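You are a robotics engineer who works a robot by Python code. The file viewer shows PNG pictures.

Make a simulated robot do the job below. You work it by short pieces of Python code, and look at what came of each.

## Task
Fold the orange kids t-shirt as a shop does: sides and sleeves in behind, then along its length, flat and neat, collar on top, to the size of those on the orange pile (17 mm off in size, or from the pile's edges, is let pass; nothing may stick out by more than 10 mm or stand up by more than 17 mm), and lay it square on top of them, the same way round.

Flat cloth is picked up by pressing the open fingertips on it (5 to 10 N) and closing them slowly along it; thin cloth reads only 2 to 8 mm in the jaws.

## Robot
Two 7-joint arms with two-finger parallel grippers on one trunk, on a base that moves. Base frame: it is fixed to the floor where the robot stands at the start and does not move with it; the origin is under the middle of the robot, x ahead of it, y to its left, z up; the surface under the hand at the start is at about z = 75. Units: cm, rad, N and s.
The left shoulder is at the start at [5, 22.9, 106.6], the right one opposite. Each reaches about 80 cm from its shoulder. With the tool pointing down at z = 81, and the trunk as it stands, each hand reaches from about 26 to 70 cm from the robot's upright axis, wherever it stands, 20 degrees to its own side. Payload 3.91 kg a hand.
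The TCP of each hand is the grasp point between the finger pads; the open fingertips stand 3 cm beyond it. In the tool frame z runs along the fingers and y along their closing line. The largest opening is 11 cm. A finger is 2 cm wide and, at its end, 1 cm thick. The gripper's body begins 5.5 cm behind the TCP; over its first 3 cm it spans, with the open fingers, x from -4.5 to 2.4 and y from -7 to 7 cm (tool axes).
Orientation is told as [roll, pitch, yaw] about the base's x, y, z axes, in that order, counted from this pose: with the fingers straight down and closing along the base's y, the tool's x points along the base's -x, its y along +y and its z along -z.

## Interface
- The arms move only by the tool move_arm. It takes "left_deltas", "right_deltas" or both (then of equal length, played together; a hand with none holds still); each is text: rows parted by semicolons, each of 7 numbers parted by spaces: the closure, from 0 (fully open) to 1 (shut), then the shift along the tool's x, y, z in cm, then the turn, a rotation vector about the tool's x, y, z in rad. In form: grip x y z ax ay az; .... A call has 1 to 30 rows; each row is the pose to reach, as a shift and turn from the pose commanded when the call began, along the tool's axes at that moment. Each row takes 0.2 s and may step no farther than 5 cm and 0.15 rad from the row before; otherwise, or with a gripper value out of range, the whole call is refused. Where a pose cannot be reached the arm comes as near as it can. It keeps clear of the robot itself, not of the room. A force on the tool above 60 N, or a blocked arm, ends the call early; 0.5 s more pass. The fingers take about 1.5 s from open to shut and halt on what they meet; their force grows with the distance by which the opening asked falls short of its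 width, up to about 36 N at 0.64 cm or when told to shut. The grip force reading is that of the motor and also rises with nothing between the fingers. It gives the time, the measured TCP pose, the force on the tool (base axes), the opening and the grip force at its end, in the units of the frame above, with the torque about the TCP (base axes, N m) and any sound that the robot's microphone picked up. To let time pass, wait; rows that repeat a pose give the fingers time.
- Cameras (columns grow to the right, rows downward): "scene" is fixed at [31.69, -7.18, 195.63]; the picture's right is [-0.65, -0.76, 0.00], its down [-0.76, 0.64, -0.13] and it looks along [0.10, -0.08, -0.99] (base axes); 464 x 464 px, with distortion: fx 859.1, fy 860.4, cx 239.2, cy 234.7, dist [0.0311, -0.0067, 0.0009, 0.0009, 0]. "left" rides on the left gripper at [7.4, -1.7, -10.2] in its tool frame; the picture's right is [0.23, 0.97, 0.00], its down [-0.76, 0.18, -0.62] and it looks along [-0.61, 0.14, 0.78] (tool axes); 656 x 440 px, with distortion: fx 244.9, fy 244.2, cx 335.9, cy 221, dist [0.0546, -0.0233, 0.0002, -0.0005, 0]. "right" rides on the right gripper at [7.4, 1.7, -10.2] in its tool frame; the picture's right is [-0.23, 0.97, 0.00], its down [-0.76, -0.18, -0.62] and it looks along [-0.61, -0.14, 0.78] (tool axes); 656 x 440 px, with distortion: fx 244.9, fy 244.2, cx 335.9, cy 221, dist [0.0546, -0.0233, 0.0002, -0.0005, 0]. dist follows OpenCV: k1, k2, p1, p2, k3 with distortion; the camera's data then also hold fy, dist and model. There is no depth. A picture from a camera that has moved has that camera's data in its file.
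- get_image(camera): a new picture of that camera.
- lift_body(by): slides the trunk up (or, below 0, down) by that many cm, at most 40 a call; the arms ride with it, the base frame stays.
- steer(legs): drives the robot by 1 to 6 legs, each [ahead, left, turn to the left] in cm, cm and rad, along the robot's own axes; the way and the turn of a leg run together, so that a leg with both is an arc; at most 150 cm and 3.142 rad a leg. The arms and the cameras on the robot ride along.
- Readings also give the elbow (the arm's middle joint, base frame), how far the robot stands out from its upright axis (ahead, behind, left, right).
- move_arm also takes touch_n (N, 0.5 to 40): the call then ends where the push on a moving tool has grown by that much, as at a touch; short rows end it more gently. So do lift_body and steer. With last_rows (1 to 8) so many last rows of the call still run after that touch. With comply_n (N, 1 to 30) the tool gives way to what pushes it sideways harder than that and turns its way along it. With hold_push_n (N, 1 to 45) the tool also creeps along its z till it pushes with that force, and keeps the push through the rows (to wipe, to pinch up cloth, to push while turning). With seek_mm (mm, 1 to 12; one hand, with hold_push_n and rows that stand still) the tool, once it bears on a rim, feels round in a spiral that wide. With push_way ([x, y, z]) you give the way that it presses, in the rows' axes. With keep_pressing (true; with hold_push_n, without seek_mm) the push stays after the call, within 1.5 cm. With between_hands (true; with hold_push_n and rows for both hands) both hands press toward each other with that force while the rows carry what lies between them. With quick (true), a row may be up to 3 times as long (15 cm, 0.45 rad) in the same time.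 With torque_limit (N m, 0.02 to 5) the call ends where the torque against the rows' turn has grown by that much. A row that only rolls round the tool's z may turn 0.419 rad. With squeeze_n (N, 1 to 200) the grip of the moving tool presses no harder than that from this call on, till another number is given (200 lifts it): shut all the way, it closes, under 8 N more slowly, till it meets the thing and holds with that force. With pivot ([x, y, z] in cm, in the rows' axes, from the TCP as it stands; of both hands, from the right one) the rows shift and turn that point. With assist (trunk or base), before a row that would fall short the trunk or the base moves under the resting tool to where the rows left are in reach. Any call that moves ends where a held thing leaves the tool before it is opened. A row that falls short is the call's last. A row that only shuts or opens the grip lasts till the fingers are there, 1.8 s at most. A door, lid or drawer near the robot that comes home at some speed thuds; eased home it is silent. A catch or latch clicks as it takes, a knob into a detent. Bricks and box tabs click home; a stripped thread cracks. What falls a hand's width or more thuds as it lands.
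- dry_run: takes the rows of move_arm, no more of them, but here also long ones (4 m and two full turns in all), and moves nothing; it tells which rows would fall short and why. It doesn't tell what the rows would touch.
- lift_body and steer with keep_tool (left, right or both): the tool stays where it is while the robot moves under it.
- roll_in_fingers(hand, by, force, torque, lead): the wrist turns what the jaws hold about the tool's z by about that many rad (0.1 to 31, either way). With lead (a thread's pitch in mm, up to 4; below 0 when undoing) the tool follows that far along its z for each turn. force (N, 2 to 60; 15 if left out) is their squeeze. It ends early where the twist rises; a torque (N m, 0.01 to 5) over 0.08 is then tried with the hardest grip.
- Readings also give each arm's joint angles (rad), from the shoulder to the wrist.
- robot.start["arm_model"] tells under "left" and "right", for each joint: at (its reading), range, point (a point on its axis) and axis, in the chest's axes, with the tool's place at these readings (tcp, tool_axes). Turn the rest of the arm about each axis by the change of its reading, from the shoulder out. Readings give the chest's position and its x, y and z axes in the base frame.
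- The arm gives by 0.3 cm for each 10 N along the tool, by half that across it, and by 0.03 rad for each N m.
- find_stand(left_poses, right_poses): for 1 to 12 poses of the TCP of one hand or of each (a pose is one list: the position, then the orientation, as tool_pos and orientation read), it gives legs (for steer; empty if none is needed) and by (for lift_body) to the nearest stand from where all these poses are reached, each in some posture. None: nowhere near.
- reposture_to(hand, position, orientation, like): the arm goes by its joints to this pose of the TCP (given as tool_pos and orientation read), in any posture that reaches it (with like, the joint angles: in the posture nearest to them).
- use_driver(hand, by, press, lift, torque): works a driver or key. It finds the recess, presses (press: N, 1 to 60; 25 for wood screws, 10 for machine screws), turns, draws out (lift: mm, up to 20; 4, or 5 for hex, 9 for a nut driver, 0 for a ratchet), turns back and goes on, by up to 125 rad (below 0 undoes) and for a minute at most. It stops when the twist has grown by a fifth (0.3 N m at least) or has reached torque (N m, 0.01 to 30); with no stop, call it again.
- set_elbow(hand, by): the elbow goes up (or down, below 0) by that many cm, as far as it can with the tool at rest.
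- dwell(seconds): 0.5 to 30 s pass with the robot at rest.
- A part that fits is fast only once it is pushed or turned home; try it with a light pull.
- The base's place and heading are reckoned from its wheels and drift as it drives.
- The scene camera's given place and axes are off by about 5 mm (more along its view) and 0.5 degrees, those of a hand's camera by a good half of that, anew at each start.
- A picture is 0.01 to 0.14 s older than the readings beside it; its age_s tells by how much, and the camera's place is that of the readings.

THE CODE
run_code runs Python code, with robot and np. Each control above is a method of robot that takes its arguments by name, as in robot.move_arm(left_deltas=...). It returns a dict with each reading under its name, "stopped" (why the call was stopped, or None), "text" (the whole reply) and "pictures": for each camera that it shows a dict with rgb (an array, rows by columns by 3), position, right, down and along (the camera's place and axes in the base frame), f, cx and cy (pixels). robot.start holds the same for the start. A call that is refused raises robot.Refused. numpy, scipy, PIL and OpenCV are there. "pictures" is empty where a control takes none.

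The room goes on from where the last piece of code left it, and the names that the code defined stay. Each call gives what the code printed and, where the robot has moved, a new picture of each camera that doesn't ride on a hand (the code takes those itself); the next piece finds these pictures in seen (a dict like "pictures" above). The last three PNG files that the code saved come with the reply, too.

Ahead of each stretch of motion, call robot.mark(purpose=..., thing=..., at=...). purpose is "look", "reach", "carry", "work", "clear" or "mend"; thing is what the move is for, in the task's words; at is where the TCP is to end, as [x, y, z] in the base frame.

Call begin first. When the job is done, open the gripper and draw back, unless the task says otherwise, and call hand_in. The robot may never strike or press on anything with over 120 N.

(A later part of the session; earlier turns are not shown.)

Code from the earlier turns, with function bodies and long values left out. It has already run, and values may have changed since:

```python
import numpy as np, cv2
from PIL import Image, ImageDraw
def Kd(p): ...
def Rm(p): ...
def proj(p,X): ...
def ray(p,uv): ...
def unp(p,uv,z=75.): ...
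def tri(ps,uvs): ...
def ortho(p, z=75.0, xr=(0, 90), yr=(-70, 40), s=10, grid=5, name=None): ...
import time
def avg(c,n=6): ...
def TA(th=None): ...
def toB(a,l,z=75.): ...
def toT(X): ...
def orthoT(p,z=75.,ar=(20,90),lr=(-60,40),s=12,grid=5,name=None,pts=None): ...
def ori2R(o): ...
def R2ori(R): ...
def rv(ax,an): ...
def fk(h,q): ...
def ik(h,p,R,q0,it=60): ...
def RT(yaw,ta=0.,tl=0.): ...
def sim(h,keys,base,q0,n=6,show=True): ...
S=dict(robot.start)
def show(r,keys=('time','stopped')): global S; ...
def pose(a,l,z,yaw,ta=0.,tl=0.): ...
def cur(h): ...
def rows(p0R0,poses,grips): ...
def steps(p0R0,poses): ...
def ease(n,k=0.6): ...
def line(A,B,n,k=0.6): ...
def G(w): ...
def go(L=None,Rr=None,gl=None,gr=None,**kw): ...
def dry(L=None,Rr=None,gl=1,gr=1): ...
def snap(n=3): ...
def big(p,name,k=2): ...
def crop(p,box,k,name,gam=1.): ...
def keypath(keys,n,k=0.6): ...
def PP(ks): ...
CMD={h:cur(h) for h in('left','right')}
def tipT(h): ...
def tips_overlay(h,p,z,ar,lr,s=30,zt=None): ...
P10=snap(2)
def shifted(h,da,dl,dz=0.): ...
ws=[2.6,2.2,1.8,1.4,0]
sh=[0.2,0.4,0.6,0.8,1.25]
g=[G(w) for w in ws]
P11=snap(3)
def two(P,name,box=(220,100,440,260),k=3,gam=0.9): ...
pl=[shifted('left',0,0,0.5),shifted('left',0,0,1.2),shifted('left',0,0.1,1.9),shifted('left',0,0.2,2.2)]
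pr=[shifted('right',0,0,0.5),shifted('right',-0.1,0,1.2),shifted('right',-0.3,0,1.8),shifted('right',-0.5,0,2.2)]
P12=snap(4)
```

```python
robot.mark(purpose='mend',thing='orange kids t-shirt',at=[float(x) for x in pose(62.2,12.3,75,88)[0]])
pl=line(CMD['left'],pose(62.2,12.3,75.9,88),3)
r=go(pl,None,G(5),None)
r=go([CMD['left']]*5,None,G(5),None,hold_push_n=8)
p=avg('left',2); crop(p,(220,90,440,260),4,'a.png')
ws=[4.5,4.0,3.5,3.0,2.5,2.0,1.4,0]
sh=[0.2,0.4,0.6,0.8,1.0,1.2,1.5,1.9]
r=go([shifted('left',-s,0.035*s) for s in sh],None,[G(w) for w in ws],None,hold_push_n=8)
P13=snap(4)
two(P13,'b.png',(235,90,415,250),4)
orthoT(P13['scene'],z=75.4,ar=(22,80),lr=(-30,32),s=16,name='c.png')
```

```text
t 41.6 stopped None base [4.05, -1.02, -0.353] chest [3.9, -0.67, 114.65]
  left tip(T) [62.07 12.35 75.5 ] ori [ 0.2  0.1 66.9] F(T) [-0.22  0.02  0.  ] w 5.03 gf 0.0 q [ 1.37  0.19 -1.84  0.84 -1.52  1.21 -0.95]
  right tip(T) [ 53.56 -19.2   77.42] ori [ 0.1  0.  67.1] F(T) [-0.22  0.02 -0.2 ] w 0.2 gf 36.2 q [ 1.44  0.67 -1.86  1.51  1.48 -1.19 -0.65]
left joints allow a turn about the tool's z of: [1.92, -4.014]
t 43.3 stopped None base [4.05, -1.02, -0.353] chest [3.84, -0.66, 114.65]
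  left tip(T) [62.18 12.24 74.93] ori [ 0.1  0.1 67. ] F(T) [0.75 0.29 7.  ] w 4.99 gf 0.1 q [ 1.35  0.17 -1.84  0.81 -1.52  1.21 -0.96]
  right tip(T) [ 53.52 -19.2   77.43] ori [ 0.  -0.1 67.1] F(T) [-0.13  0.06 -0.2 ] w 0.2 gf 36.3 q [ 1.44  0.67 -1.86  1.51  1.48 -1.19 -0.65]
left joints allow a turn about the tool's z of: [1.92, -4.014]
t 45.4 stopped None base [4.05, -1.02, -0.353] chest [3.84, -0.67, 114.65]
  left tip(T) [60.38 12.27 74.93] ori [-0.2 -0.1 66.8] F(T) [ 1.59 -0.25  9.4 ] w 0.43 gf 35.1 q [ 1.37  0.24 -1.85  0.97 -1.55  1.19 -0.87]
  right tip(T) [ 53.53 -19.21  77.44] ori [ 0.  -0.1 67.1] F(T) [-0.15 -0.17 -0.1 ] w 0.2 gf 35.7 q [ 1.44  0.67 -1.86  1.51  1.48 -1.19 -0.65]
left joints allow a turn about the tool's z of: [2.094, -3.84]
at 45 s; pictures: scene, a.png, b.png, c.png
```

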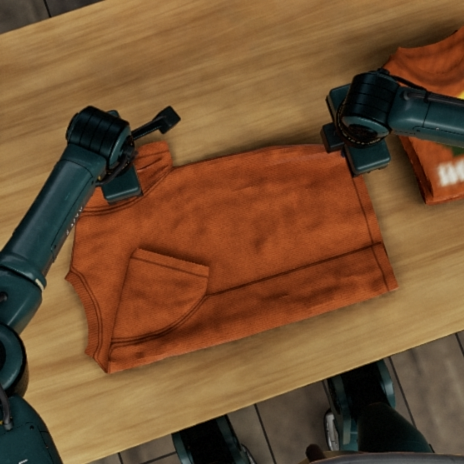

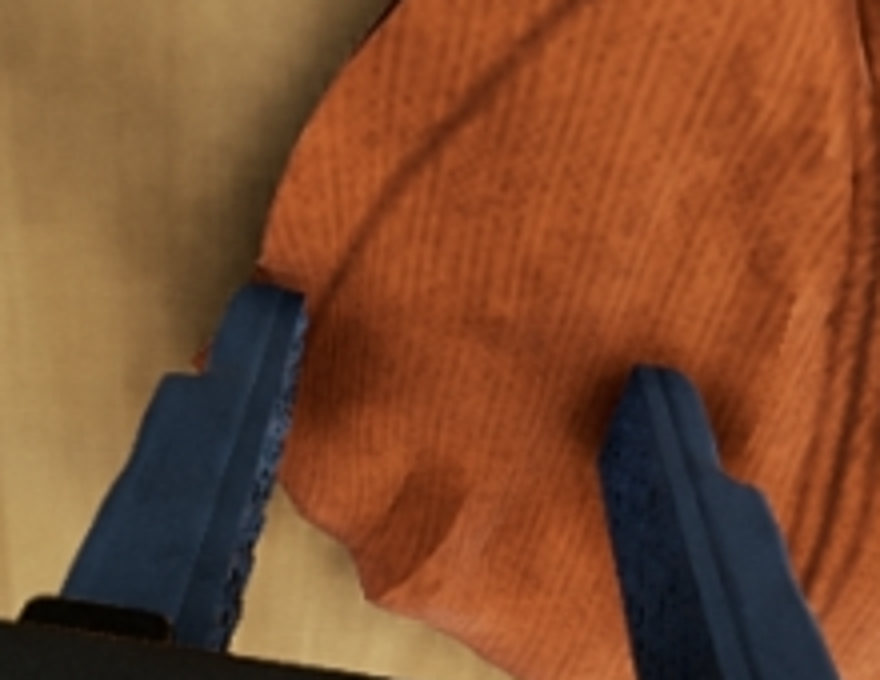

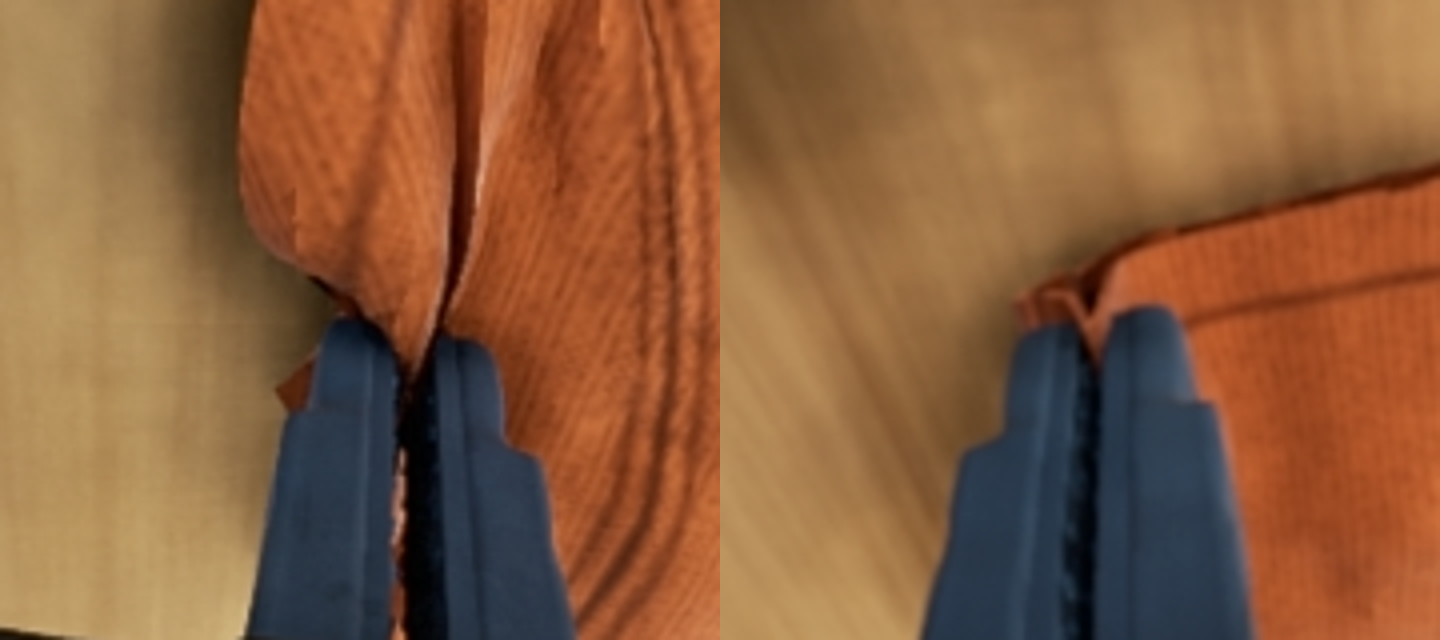

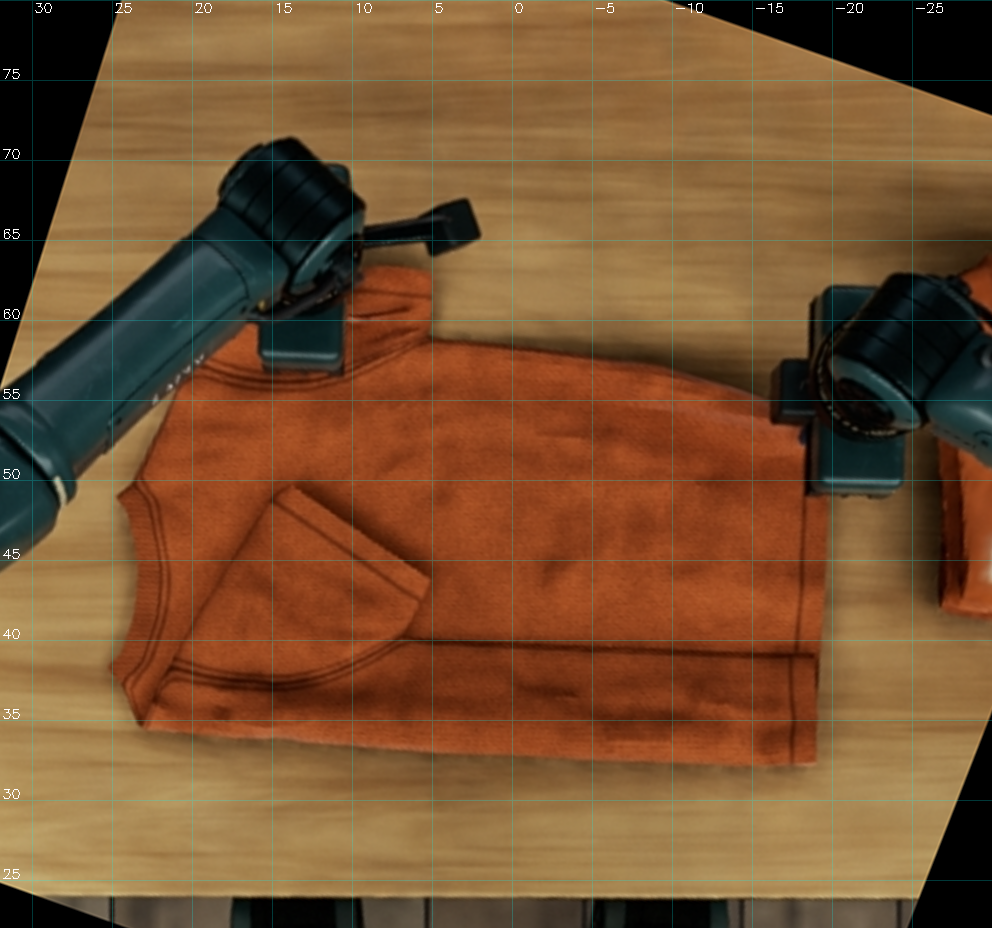

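```python
tl_,tr_=tipT('left'),tipT('right'); print(tl_,tr_)
n=16
kl=[];kr=[]
for s in ease(n,0.7):
    th=np.pi*s
    a=52.95+7.43*np.cos(th); z=74.95+0.4*min(1,s*8)+0.92*7.4*np.sin(th)+2.1*s
    kl.append((a,12.27+0.9*(1-np.cos(th))/2,z,87,-33*s))
    s2=0.22+0.78*s; th=np.pi*s2
    a=51.35+2.75*np.cos(th); z=75.55+0.62*2.75*np.sin(th)+1.85*s2+0.4*(1-s)
    kr.append((a,-19.2+0.3*s,z,87.5,-33*s))
print(np.array(kl)[:,:3].T);print(np.array(kr)[:,:3].T)
dry(PP(kl),PP(kr))
robot.mark(purpose='work',thing='orange kids t-shirt',at=[float(x) for x in PP(kl)[-1][0]])
r=go(PP(kl),PP(kr),1,1)
P14=snap(3)
big(P14['left'],'a.png');crop(P14['right'],(180,80,480,280),4,'b.png')
orthoT(P14['scene'],z=75.4,ar=(22,70),lr=(-30,32),s=18,name='c.png')
```

```text
[60.38 12.27 74.93] [ 53.61 -19.18  77.79]
[[60.36 60.23 59.9  59.25 58.22 56.76 54.96 52.95 50.94 49.14 47.68 46.65 46.   45.67 45.54 45.52]
 [12.27 12.28 12.3  12.34 12.4  12.49 12.6  12.72 12.84 12.95 13.04 13.1  13.14 13.16 13.17 13.17]
 [75.63 76.65 77.97 79.33 80.68 81.88 82.77 83.21 83.14 82.6  81.73 80.68 79.62 78.68 77.94 77.45]]
[[ 53.36  53.17  52.9   52.53  52.08  51.55  50.99  50.42  49.89  49.44  49.1   48.86  48.71  48.63  48.61  48.6 ]
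 [-19.19 -19.18 -19.17 -19.15 -19.13 -19.1  -19.08 -19.05 -19.02 -19.   -18.97 -18.95 -18.93 -18.92 -18.91 -18.9 ]
 [ 77.55  77.7   77.89  78.08  78.26  78.4   78.48  78.48  78.41  78.29  78.12  77.93  77.75  77.6   77.48  77.4 ]]
L steps [2.19 0.05]
R steps [0.71 0.05]
every row is in reach
t 49.1 stopped None base [4.05, -1.02, -0.353] chest [3.92, -0.68, 114.57]
  left tip(T) [45.3  13.3  77.11] ori [-32.6  -1.8  66.3] F(T) [-0.27  0.43  0.5 ] w 0.43 gf 36.1 q [ 1.4   0.6  -2.1   2.14 -2.67  1.26  0.27]
  right tip(T) [ 48.53 -18.92  77.01] ori [-32.6  -1.2  66.9] F(T) [-0.24 -0.2   0.1 ] w 0.2 gf 36.4 q [ 1.32  0.9  -1.98  2.11  0.46 -1.11  0.11]
left joints allow a turn about the tool's z of: [3.665, -3.316]
right joints allow a turn about the tool's z of: [4.363, -3.491]
at 49 s; pictures: scene, a.png, b.png, c.png
```

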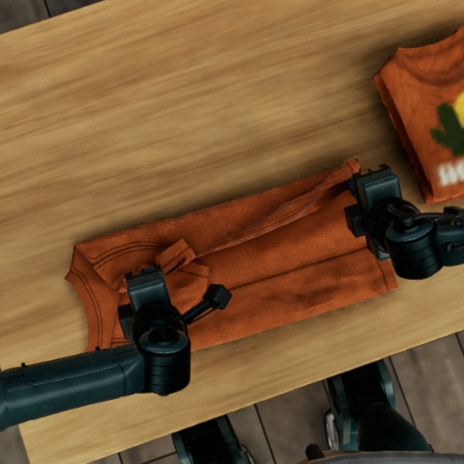

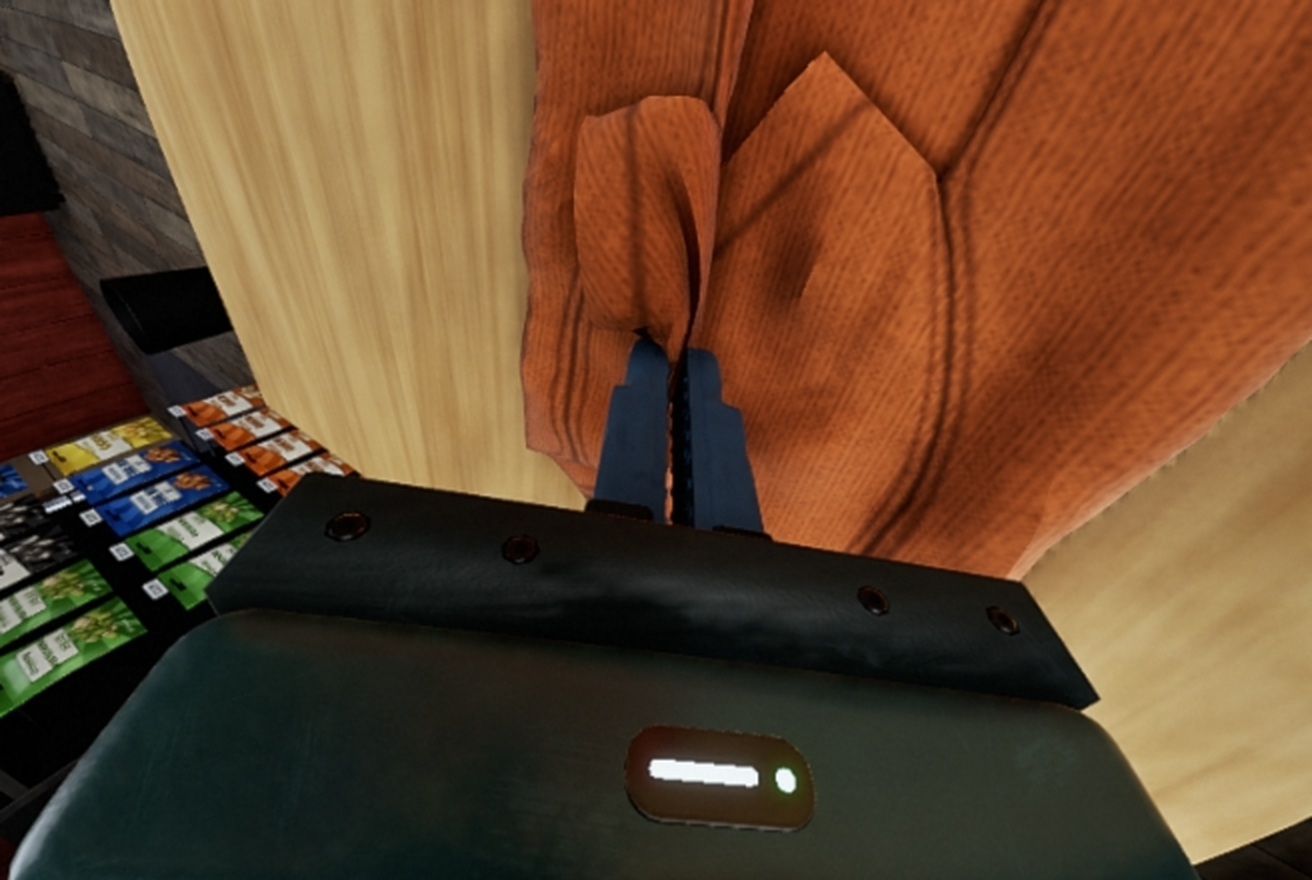

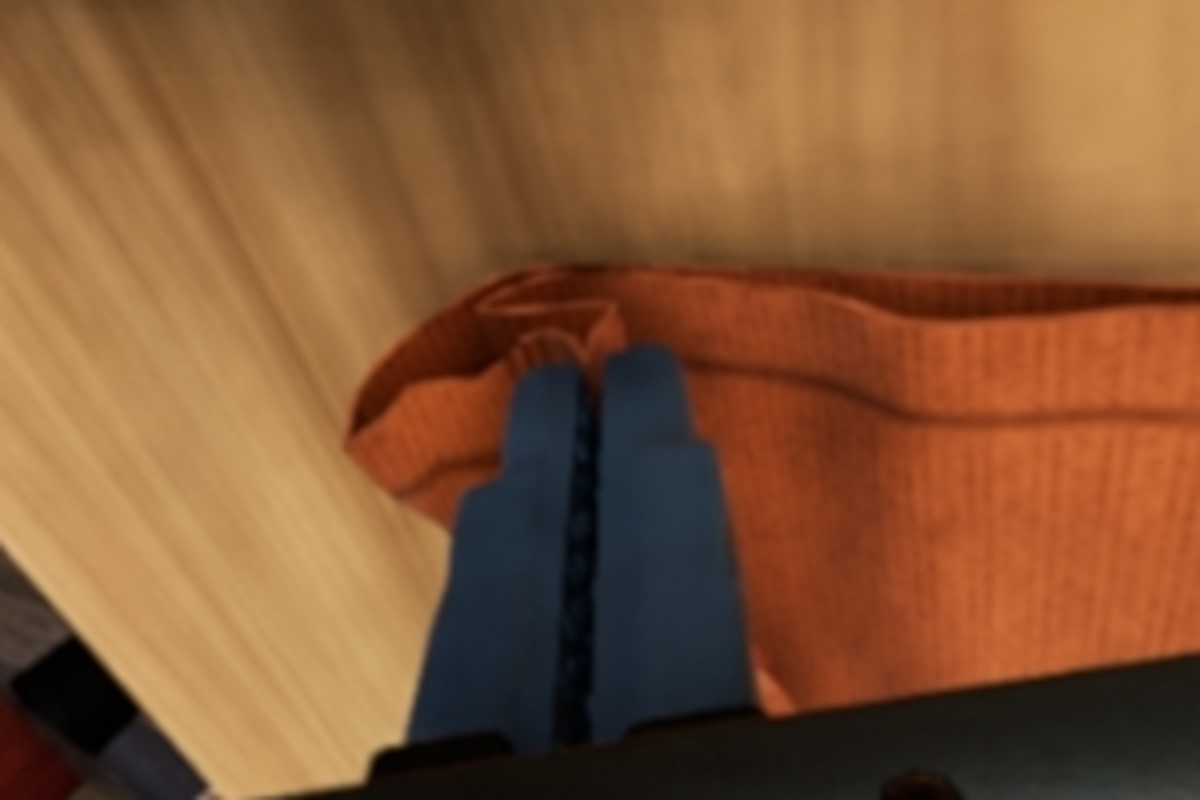

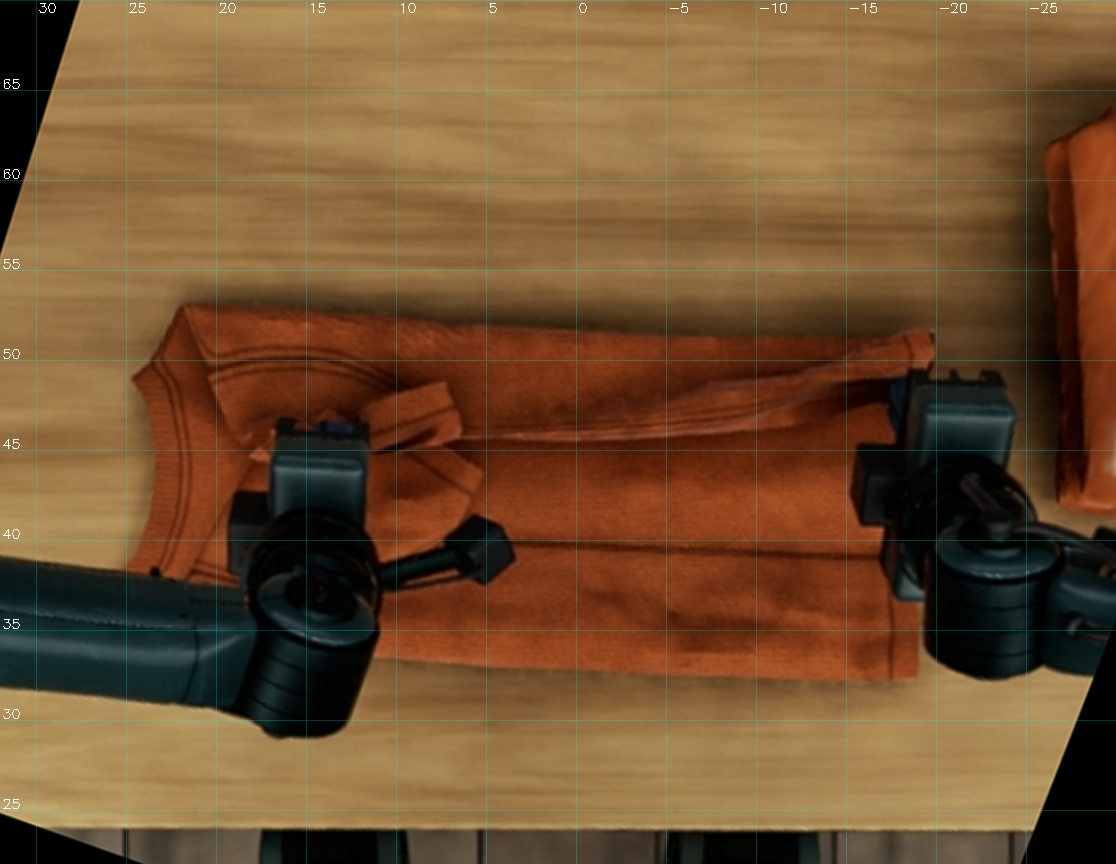

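```python
X,e=tri([P14['scene'],P14['right']],[proj(P14['scene'],toB(51.6,-19.8,75.4)),(180+345/4,80+445/4)]); print('outer nose',toT(X),e)
tr_=tipT('right')
robot.mark(purpose='work',thing='orange kids t-shirt',at=[float(x) for x in shifted('right',-3.5,0.2)[0]])
pr=line(CMD['right'],shifted('right',-3.5,0.25,0.3),5)
r=go(None,pr,None,1)
P15=snap(3)
big(P15['left'],'a.png');crop(P15['right'],(180,80,480,280),4,'b.png')
orthoT(P15['scene'],z=75.4,ar=(22,70),lr=(-30,32),s=18,name='c.png')
```

```text
outer nose [ 51.28 -19.42  79.57] [0.568344479601802, 0.5683444796018076]
t 50.6 stopped None base [4.05, -1.02, -0.353] chest [3.91, -0.68, 114.57]
  left tip(T) [45.32 13.32 77.11] ori [-32.6  -1.8  66.3] F(T) [-0.54  0.01  0.6 ] w 0.43 gf 35.9 q [ 1.4   0.61 -2.1   2.14 -2.66  1.26  0.27]
  right tip(T) [ 44.97 -18.69  77.32] ori [-32.6  -1.2  66.9] F(T) [-0.47 -0.18  0.  ] w 0.2 gf 36.2 q [ 1.28  0.93 -1.99  2.22  0.39 -1.19  0.16]
right joints allow a turn about the tool's z of: [4.363, -3.491]
at 51 s; pictures: scene, a.png, b.png, c.png
```

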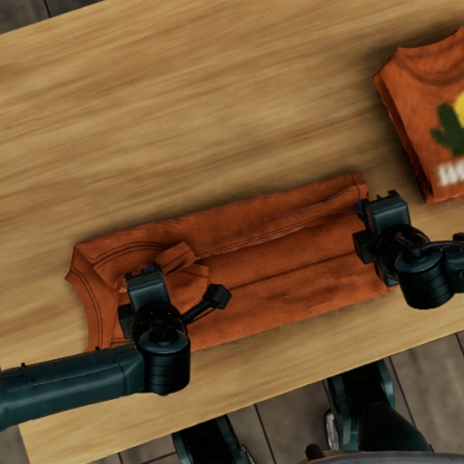

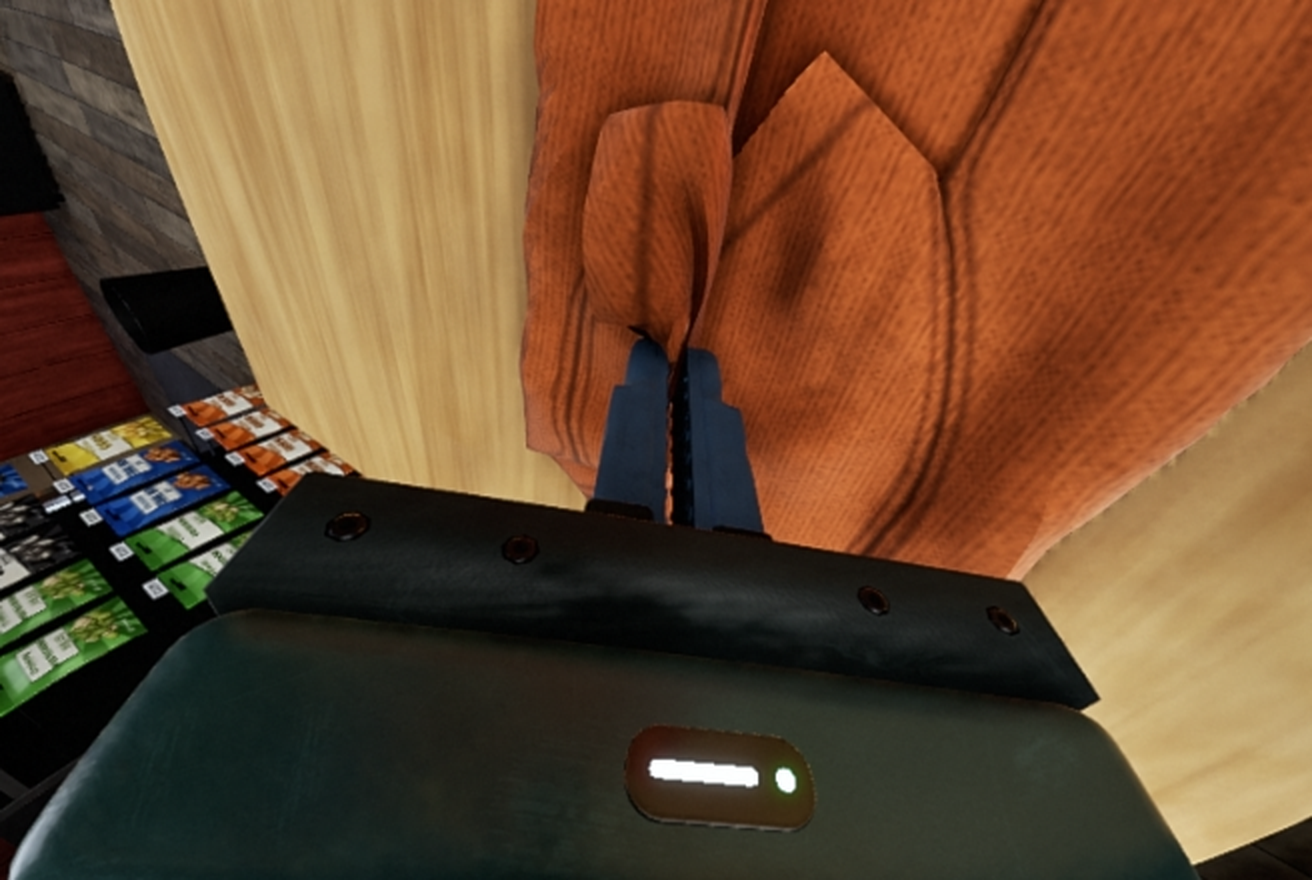

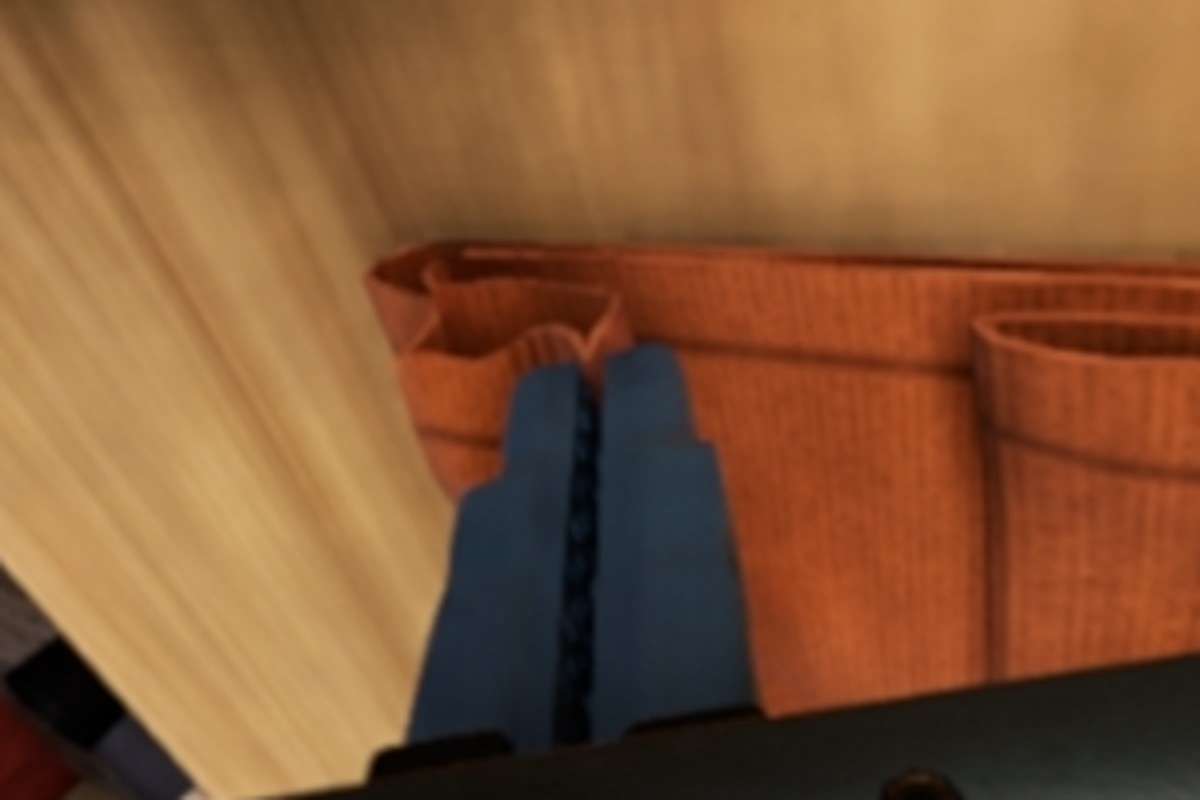

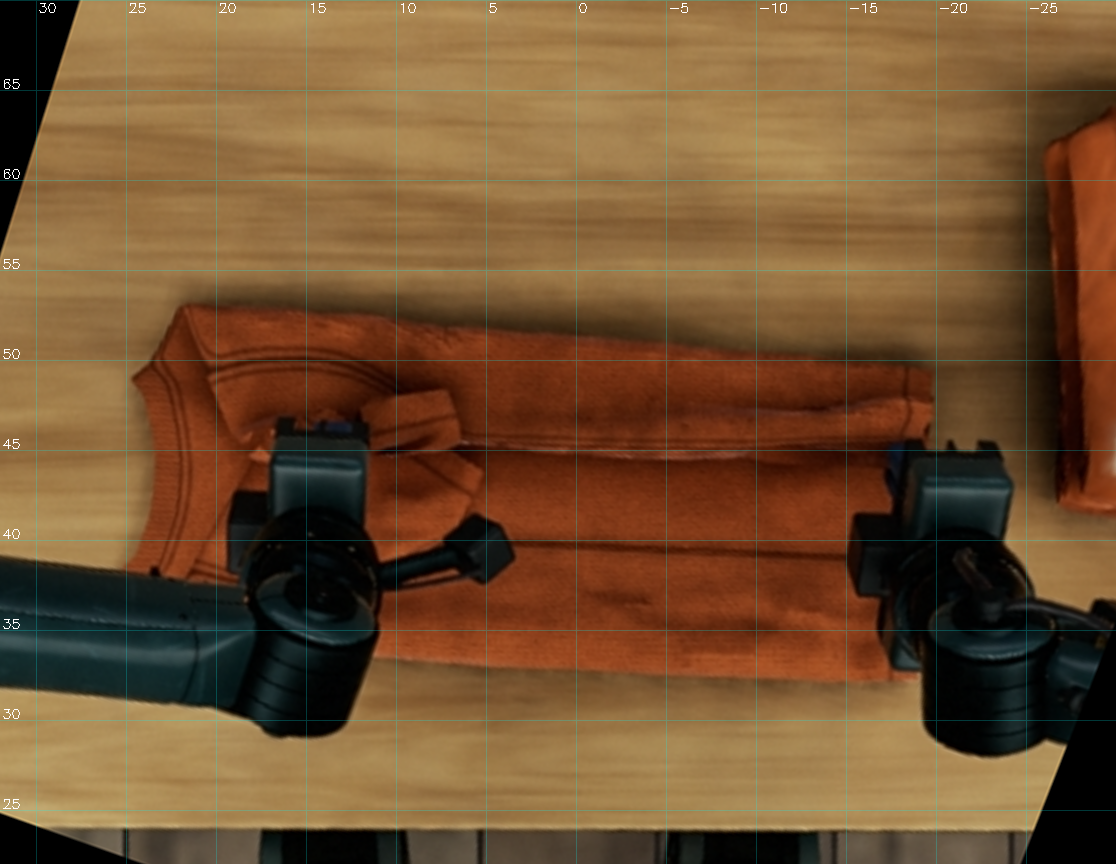

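```python
robot.mark(purpose='clear',thing='orange kids t-shirt',at=[float(x) for x in shifted('left',0,0,0.8)[0]])
pl=[shifted('left',0,0,z) for z in(0.2,0.5,0.8,0.9)]; pr=[shifted('right',0,0,z) for z in(0.2,0.5,0.8,0.9)]
g=[G(w) for w in(1.5,2.7,3.9,5)]
r=go(pl,pr,g,g)
P16=snap(3)
big(P16['left'],'a.png');crop(P16['right'],(180,80,480,280),4,'b.png')
orthoT(P16['scene'],z=75.4,ar=(22,70),lr=(-30,32),s=18,name='c.png')
```

```text
t 51.7 stopped None base [4.04, -1.02, -0.353] chest [3.9, -0.66, 114.47]
  left tip(T) [45.3  13.3  78.04] ori [-32.5  -1.8  66.3] F(T) [-0.67  0.07  0.1 ] w 4.95 gf 0.0 q [ 1.42  0.61 -2.09  2.16 -2.64  1.28  0.26]
  right tip(T) [ 45.   -18.66  78.28] ori [-32.6  -1.2  66.9] F(T) [-0.45  0.04 -0.1 ] w 5.03 gf 0.0 q [ 1.32  0.94 -2.    2.25  0.41 -1.2   0.16]
left joints allow a turn about the tool's z of: [3.665, -3.316]
right joints allow a turn about the tool's z of: [4.363, -3.491]
at 52 s; pictures: scene, a.png, b.png, c.png
```

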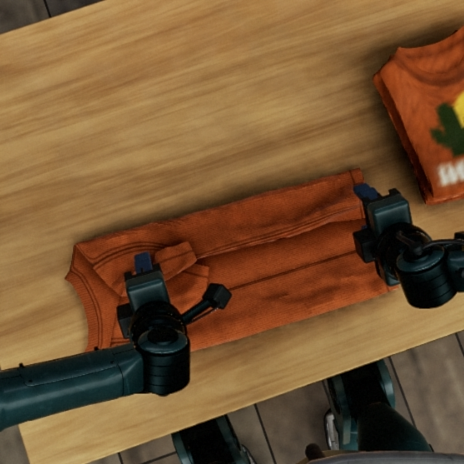

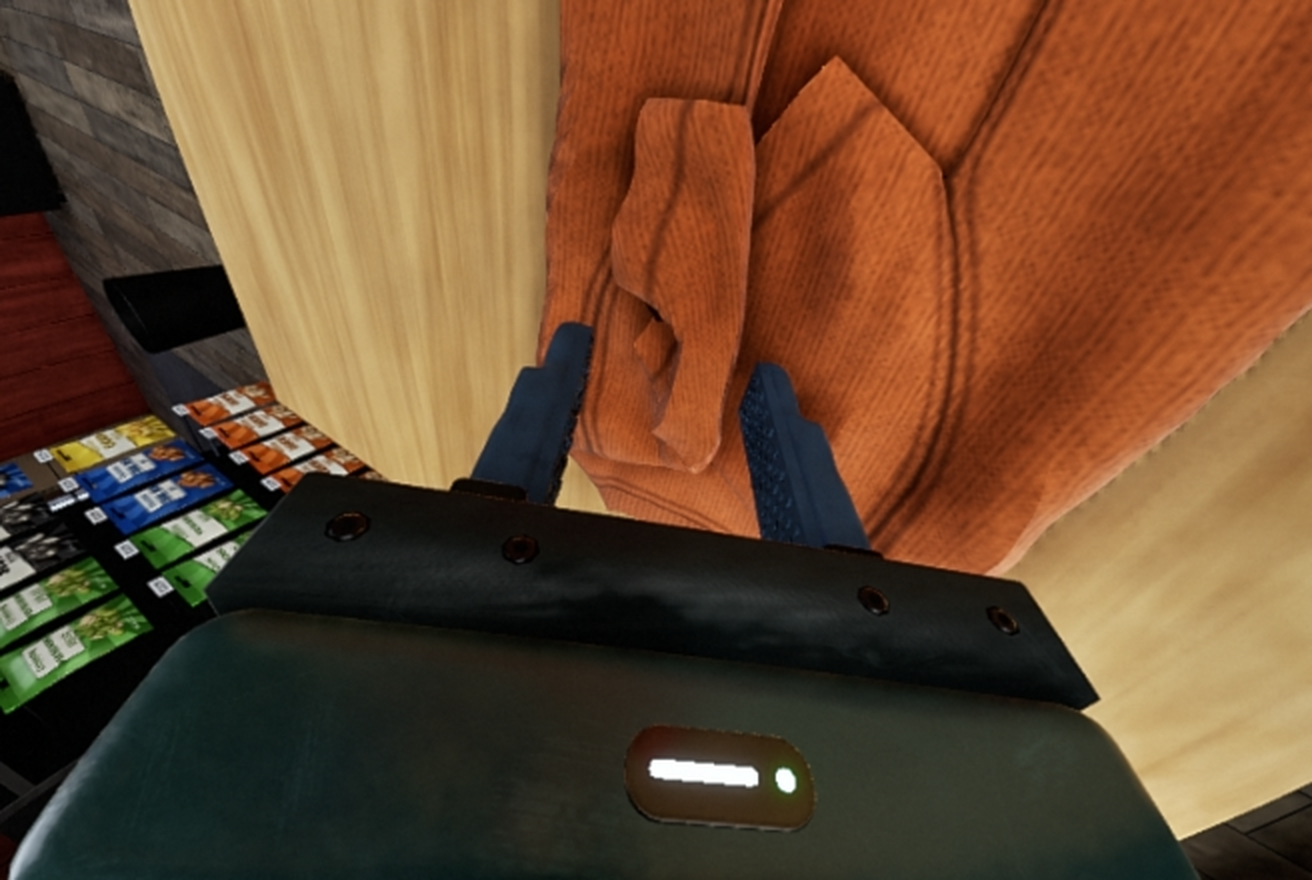

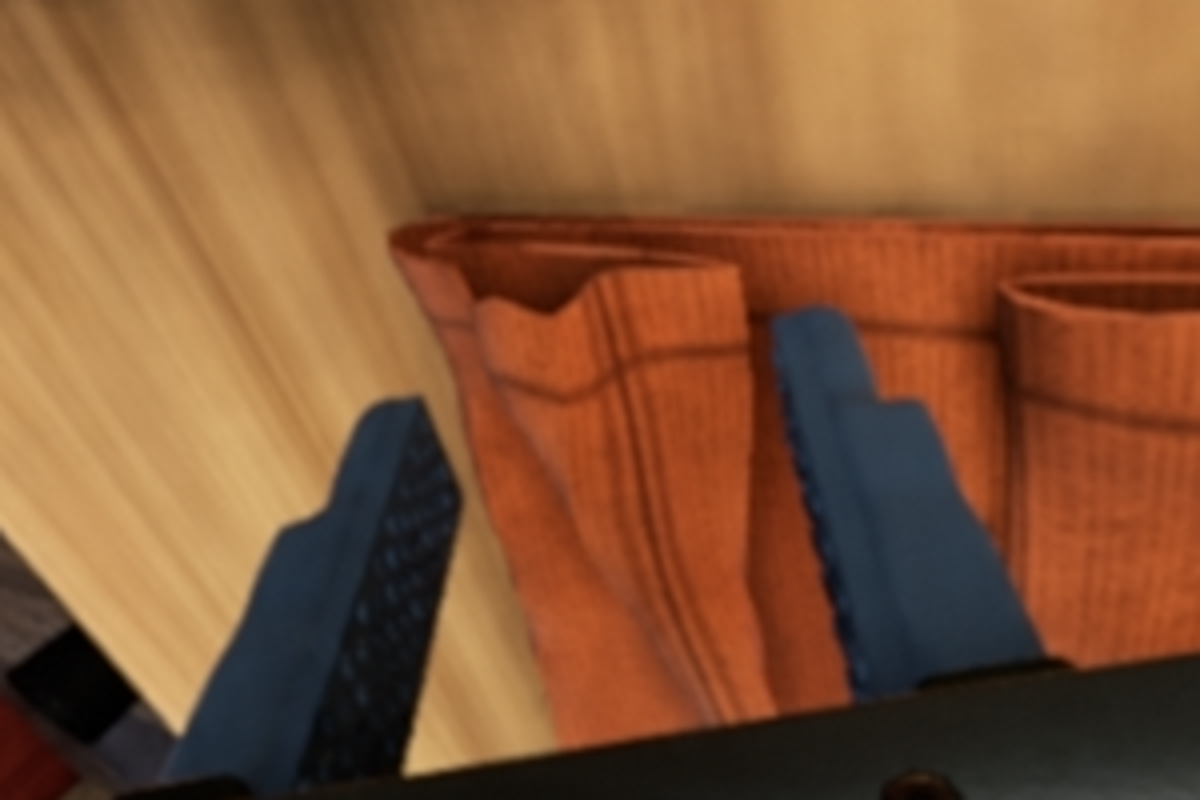

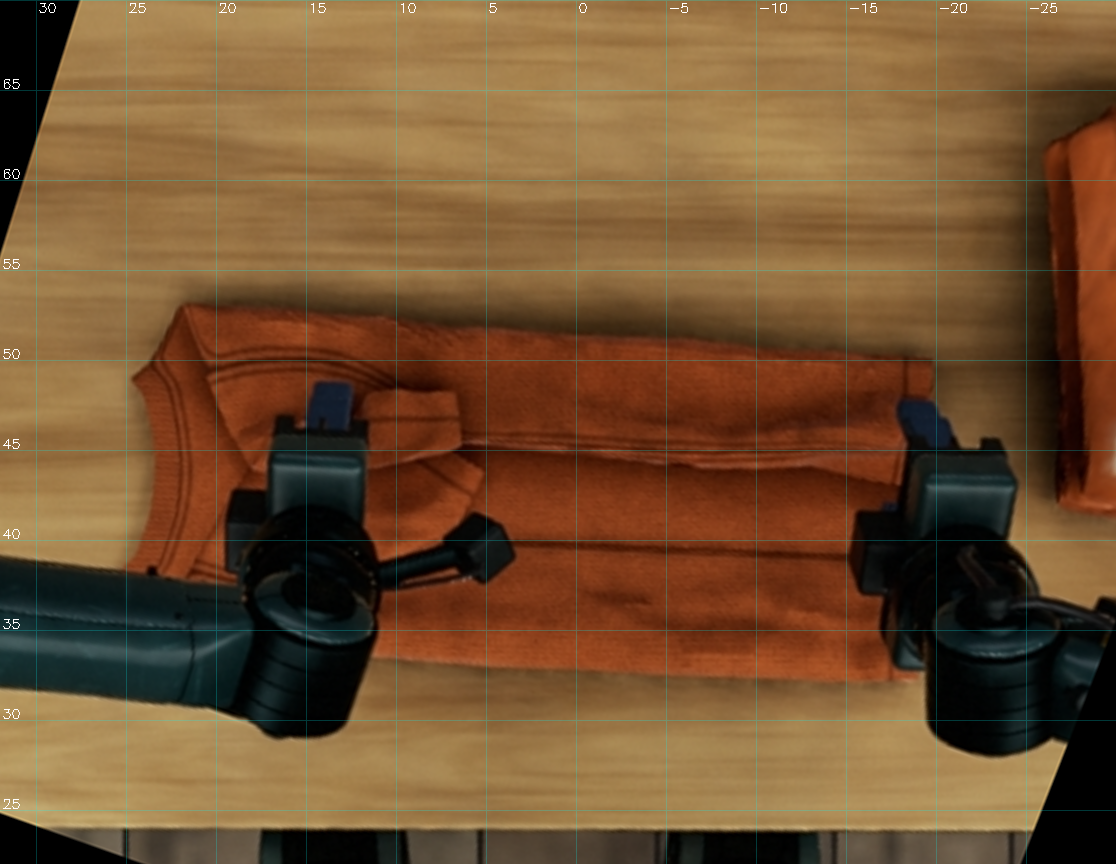

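```python
tl_,tr_=tipT('left'),tipT('right')
kl=keypath([(*tl_,87,-33),(44.6,13.3,80.5,92,-26),(47,12.6,81.5,130,-5),(51.5,11.3,80,177,18)],18,0.5)
kr=keypath([(*tr_,87.5,-33),(44.4,-18.6,80.7,84,-26),(41,-18.3,83,45,-12),(36,-17.5,84,-3,0)],18,0.5)
dry(PP(kl),PP(kr),G(3.5),G(5))
```

```text
L steps [0.97 0.15]
R steps [0.91 0.14]
every row is in reach
at 52 s; pictures: scene
```

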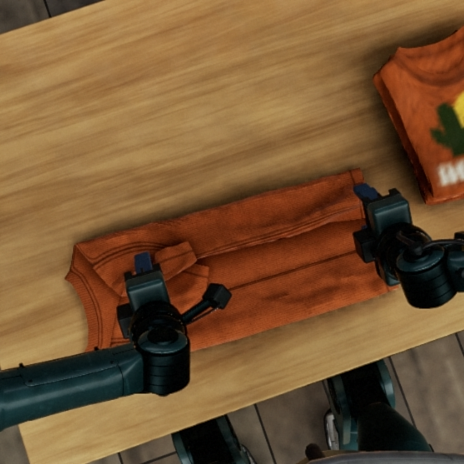

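```python
def segd(p1,q1,p2,q2):
    s=np.linspace(0,1,12)[:,None]; A=p1+(q1-p1)*s; B=p2+(q2-p2)*s
    return np.sqrt(((A[:,None]-B[None])**2).sum(-1)).min()
def both(KL,KR,base,ql,qr,n=3,verbose=False):
    a0,l0,hd,zc=base; Rb=rv([0,0,1],np.radians(hd)); q={'left':np.array(ql),'right':np.array(qr)}; worst=0; dmin=99; out=[]
    KL=np.array(KL,float);KR=np.array(KR,float)
    for i in range(len(KL)):
        for s in (np.linspace(0,1,n+1)[1:] if i else [1]):
            pts={};er={}
            for h,K in(('left',KL),('right',KR)):
                kk=K[i] if i==0 else K[i-1]+(K[i]-K[i-1])*s
                R=RT(*kk[3:6]); p=kk[:3]-3*R[:,2]
                q[h],ep,e2,pt=ik(h,Rb.T@(p-[a0,l0,zc]),Rb.T@R,q[h],it=35)
                pts[h]=[pt[1],pt[3],pt[5],Rb.T@(p-7*R[:,2]-[a0,l0,zc])]; er[h]=ep+20*e2
            d=min(segd(pts['left'][a],pts['left'][a+1],pts['right'][b],pts['right'][b+1]) for a in range(3) for b in range(3) if not(a==2 and b==2))
        out.append((er['left'],er['right'],d))
        if verbose: print(KL[i],KR[i],np.round(out[-1],1),q['left'].round(2),q['right'].round(2))
    return np.array(out)
V=8
KL=[(47.5,-16.5,75,177,V,0),(48.5,2,93,177,V,10),(49.8,18,77,177,V,25),(49.8,24,77,177,V,0),(48.7,4,75,177,V,0)]
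KR=[(34.8,-16,75,-3,-V,0),(36,2.5,93,-3,-V,10),(37,18.7,77,-3,-V,25),(37,24.7,77,-3,-V,0),(36,4.7,75,-3,-V,0)]
ql0=[1.5,0.2,-1.8,0.8,-1.5,1.3,0.6]; qr0=[1.4,0.7,-1.8,1.8,1.3,-1.2,1.0]
for hd in(-15,-30,-45,-60):
  for l0 in(0,6,12,18):
    for a0 in (4,):
      o=both(KL,KR,(a0,l0,hd,108),ql0,qr0,n=2)
      print(hd,l0,a0,'L',o[:,0].round(1),'R',o[:,1].round(1),'d',o[:,2].round(0))
```

```text
-15 0 4 L [0. 0. 0. 0. 0.] R [ 0.   0.  33.5 27.5  0. ] d [18. 17. 16. 16. 18.]
-15 6 4 L [0. 0. 0. 0. 0.] R [ 0.   0.  21.  14.1  0. ] d [18. 18. 12. 14. 18.]
-15 12 4 L [9.9 0.  0.  0.  0. ] R [0.  0.  8.4 0.2 0. ] d [21. 18. 14. 17. 18.]
-15 18 4 L [26.8 53.2 71.6 41.6 39.8] R [0. 0. 0. 0. 0.] d [21. 14.  3. 17. 18.]
-30 0 4 L [0. 0. 0. 0. 0.] R [ 0.   2.1 44.6 40.2  0. ] d [19. 17. 20. 19. 18.]
-30 6 4 L [0. 0. 0. 0. 0.] R [ 0.   0.  33.8 28.3  0. ] d [19. 18. 18. 19. 19.]
-30 12 4 L [0. 0. 0. 0. 0.] R [ 0.   0.  22.5 16.1  0. ] d [18. 18. 15. 16. 19.]
-30 18 4 L [4.1 0.  0.  0.  0. ] R [ 0.   0.  10.7  3.2  0. ] d [19. 18. 15. 18. 19.]
-45 0 4 L [0. 0. 0. 0. 0.] R [ 0.  14.9 53.2 48.6 12.1] d [19. 15. 18. 19. 18.]
-45 6 4 L [0. 0. 0. 0. 0.] R [ 0.   4.7 43.  38.8  0.3] d [19. 18. 20. 20. 19.]
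-45 12 4 L [0. 0. 0. 0. 0.] R [ 0.   0.  33.2 28.4  0. ] d [19. 18. 20. 21. 19.]
-45 18 4 L [0. 0. 0. 0. 0.] R [ 0.   0.  23.6 17.5  0. ] d [19. 18. 17. 19. 19.]
-60 0 4 L [0.  0.  1.1 0.  0. ] R [ 0.  25.2 61.8 52.6 22.9] d [19. 10. 12. 21. 21.]
-60 6 4 L [0.  0.  0.1 0.  0. ] R [ 0.  16.8 52.  41.8 14.6] d [19. 13. 20. 21. 20.]
-60 12 4 L [0. 0. 0. 0. 0.] R [ 0.   8.2 41.5 35.8  5.2] d [19. 18. 20. 21. 19.]
-60 18 4 L [0. 0. 0. 0. 0.] R [ 0.   0.  32.9 28.1  0. ] d [19. 18. 20. 21. 19.]
at 52 s; pictures: none, as the robot has not moved
```

```python
print(S['time'], tipT('left'), tipT('right'))
V=6
KL=[(47.5,-16.5,75,177,V,0),(47.5,-15,95,177,V,8),(48.5,0,77.5,177,V,25),(48.8,6,77,177,V,0),(47.5,-15,75,177,V,0),(47.5,-15,104,177,V,0),
    (55,-22,104,225,V*.7-10,V*.7),(64,-29,103,270,-25,V),(43,-29,83,270,-35,V)]
KR=[(34.8,-16,75,-3,-V,0),(34.8,-14.5,95,-3,-V,8),(35.8,0.7,77.5,-3,-V,25),(36.1,6.7,77,-3,-V,0),(34.8,-14.3,75,-3,-V,0),(34.8,-14.3,104,-3,-V,0),
    (46,-31,104,45,-V*.7-10,-V*.7),(64,-42,103,90,-25,-V),(43,-42,83,90,-35,-V)]
t0=time.time()
for hd,l0,zc in((0.8,0.5,114.5),(0.8,0.5,108),(-10,-2,114.5),(-15,-6,114.5),(-20,-8,114.5),(-25,-6,114.5),(-25,-10,114.5),(-15,-12,114.5)):
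      o=both(KL,KR,(4.1,l0,hd,zc),ql0,qr0,n=2)
      print(hd,l0,zc,'L',o[:,0].round(1),'R',o[:,1].round(1),'d',o[:,2].round(0))
print(time.time()-t0)
```

```text
51.7 [45.52 13.17 78.35] [ 45.1  -18.65  78.6 ]
0.8 0.5 114.5 L [ 7.3  0.   0.   0.   1.3  0.  16.1 31.8 19. ] R [0. 0. 0. 0. 0. 0. 0. 0. 0.] d [18. 16. 14. 15. 15. 15. 21. 20. 20.]
0.8 0.5 108 L [ 2.3  0.   0.   0.   0.   1.2 27.  38.  89.3] R [0. 0. 0. 0. 0. 0. 0. 0. 0.] d [16. 16. 15. 15. 15. 15. 21. 20. 20.]
-10 -2 114.5 L [ 0.   0.   0.   0.   0.   0.   0.  21.5 68.5] R [0. 0. 0. 0. 0. 0. 0. 0. 0.] d [17. 17. 15. 16. 17. 16. 17. 20. 20.]
-15 -6 114.5 L [0.  0.  0.  0.  0.  0.  0.  0.  7.3] R [0.  0.  8.2 0.  0.  0.  0.  0.  0. ] d [17. 17. 13. 16. 17. 17. 17. 18. 18.]
-20 -8 114.5 L [0.  0.  0.  0.  0.  0.  0.  0.  8.6] R [ 0.   0.  17.2  9.5  0.   0.   0.   0.   0. ] d [17. 17. 12. 15. 17. 17. 17. 18. 18.]
-25 -6 114.5 L [0.  0.  0.  0.  0.  0.  0.  0.  9.6] R [ 0.   0.  17.4 10.   0.   0.   0.   0.   0. ] d [17. 17. 13. 15. 17. 17. 17. 18. 18.]
-25 -10 114.5 L [0.  0.  0.  0.  0.  0.  0.  0.2 9.8] R [ 0.   0.  25.8 19.1  0.   0.   0.   0.   0. ] d [17. 17. 14. 16. 17. 17. 17. 18. 18.]
-15 -12 114.5 L [0.  0.  0.  0.  0.  0.  0.  0.  7.6] R [ 0.   0.  21.4 13.9  0.   0.   0.   0.   0. ] d [17. 17. 12. 14. 17. 17. 17. 18. 18.]
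1.037165880203247
at 52 s; pictures: none, as the robot has not moved
```

```python
def go(L=None,Rr=None,gl=None,gr=None,**kw):
    a={}
    if L is not None: a['left_deltas']=rows(CMD['left'],L,gl)
    if Rr is not None: a['right_deltas']=rows(CMD['right'],Rr,gr)
    r=robot.move_arm(**a,**kw); show(r)
    for h in('left','right'): CMD[h]=cur(h)
    extra=[l for l in r['text'].split('\n') if not any(l.startswith(k) for k in('time','left_','right_','trunk travel','robot x','stands out','chest','left joints','right joints'))]
    if extra: print('\n'.join(extra))
    return r
CMD={h:cur(h) for h in('left','right')}
tl_,tr_=tipT('left'),tipT('right')
kl=keypath([(*tl_,87,-32.6),(44.6,13.3,80.5,92,-26),(47,12.6,81.5,130,-5),(51.5,11.3,79.5,177,18)],20,0.5)
kr=keypath([(*tr_,87.5,-32.6),(44.4,-18.6,80.7,84,-26),(41,-18.3,83,45,-14),(35,-16.5,83,-3,-6)],20,0.5)
dry(PP(kl),PP(kr),G(3.5),G(5))
robot.mark(purpose='mend',thing='orange kids t-shirt sleeve',at=[float(x) for x in PP(kl)[-1][0]])
gl=[G(5)]*6+[G(4.5),G(4),G(3.5)]+[G(3.0)]*11
r=go(PP(kl),PP(kr),gl,G(5))
P17=snap(3)
big(P17['left'],'a.png');big(P17['right'],'b.png')
orthoT(P17['scene'],z=75.4,ar=(22,70),lr=(-30,32),s=18,name='c.png')
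```

```text
L steps [0.95 0.13]
R steps [0.9  0.13]
every row is in reach
t 56.2 stopped None base [4.04, -1.02, -0.353] chest [3.89, -0.69, 114.53]
  left tip(T) [51.51 11.39 79.41] ori [  1.2 -18.2 156. ] F(T) [ 0.12  0.26 -0.5 ] w 3.04 gf 0.0 q [ 1.38  0.32 -1.73  1.16 -1.41  1.51  0.77]
  right tip(T) [ 34.99 -16.52  82.93] ori [  0.5  -6.  -24.1] F(T) [-0.04 -0.45  0.  ] w 5.03 gf 0.1 q [ 1.28  0.95 -1.68  2.39  1.1  -1.45  1.54]
at 56 s; pictures: scene, a.png, b.png, c.png
```

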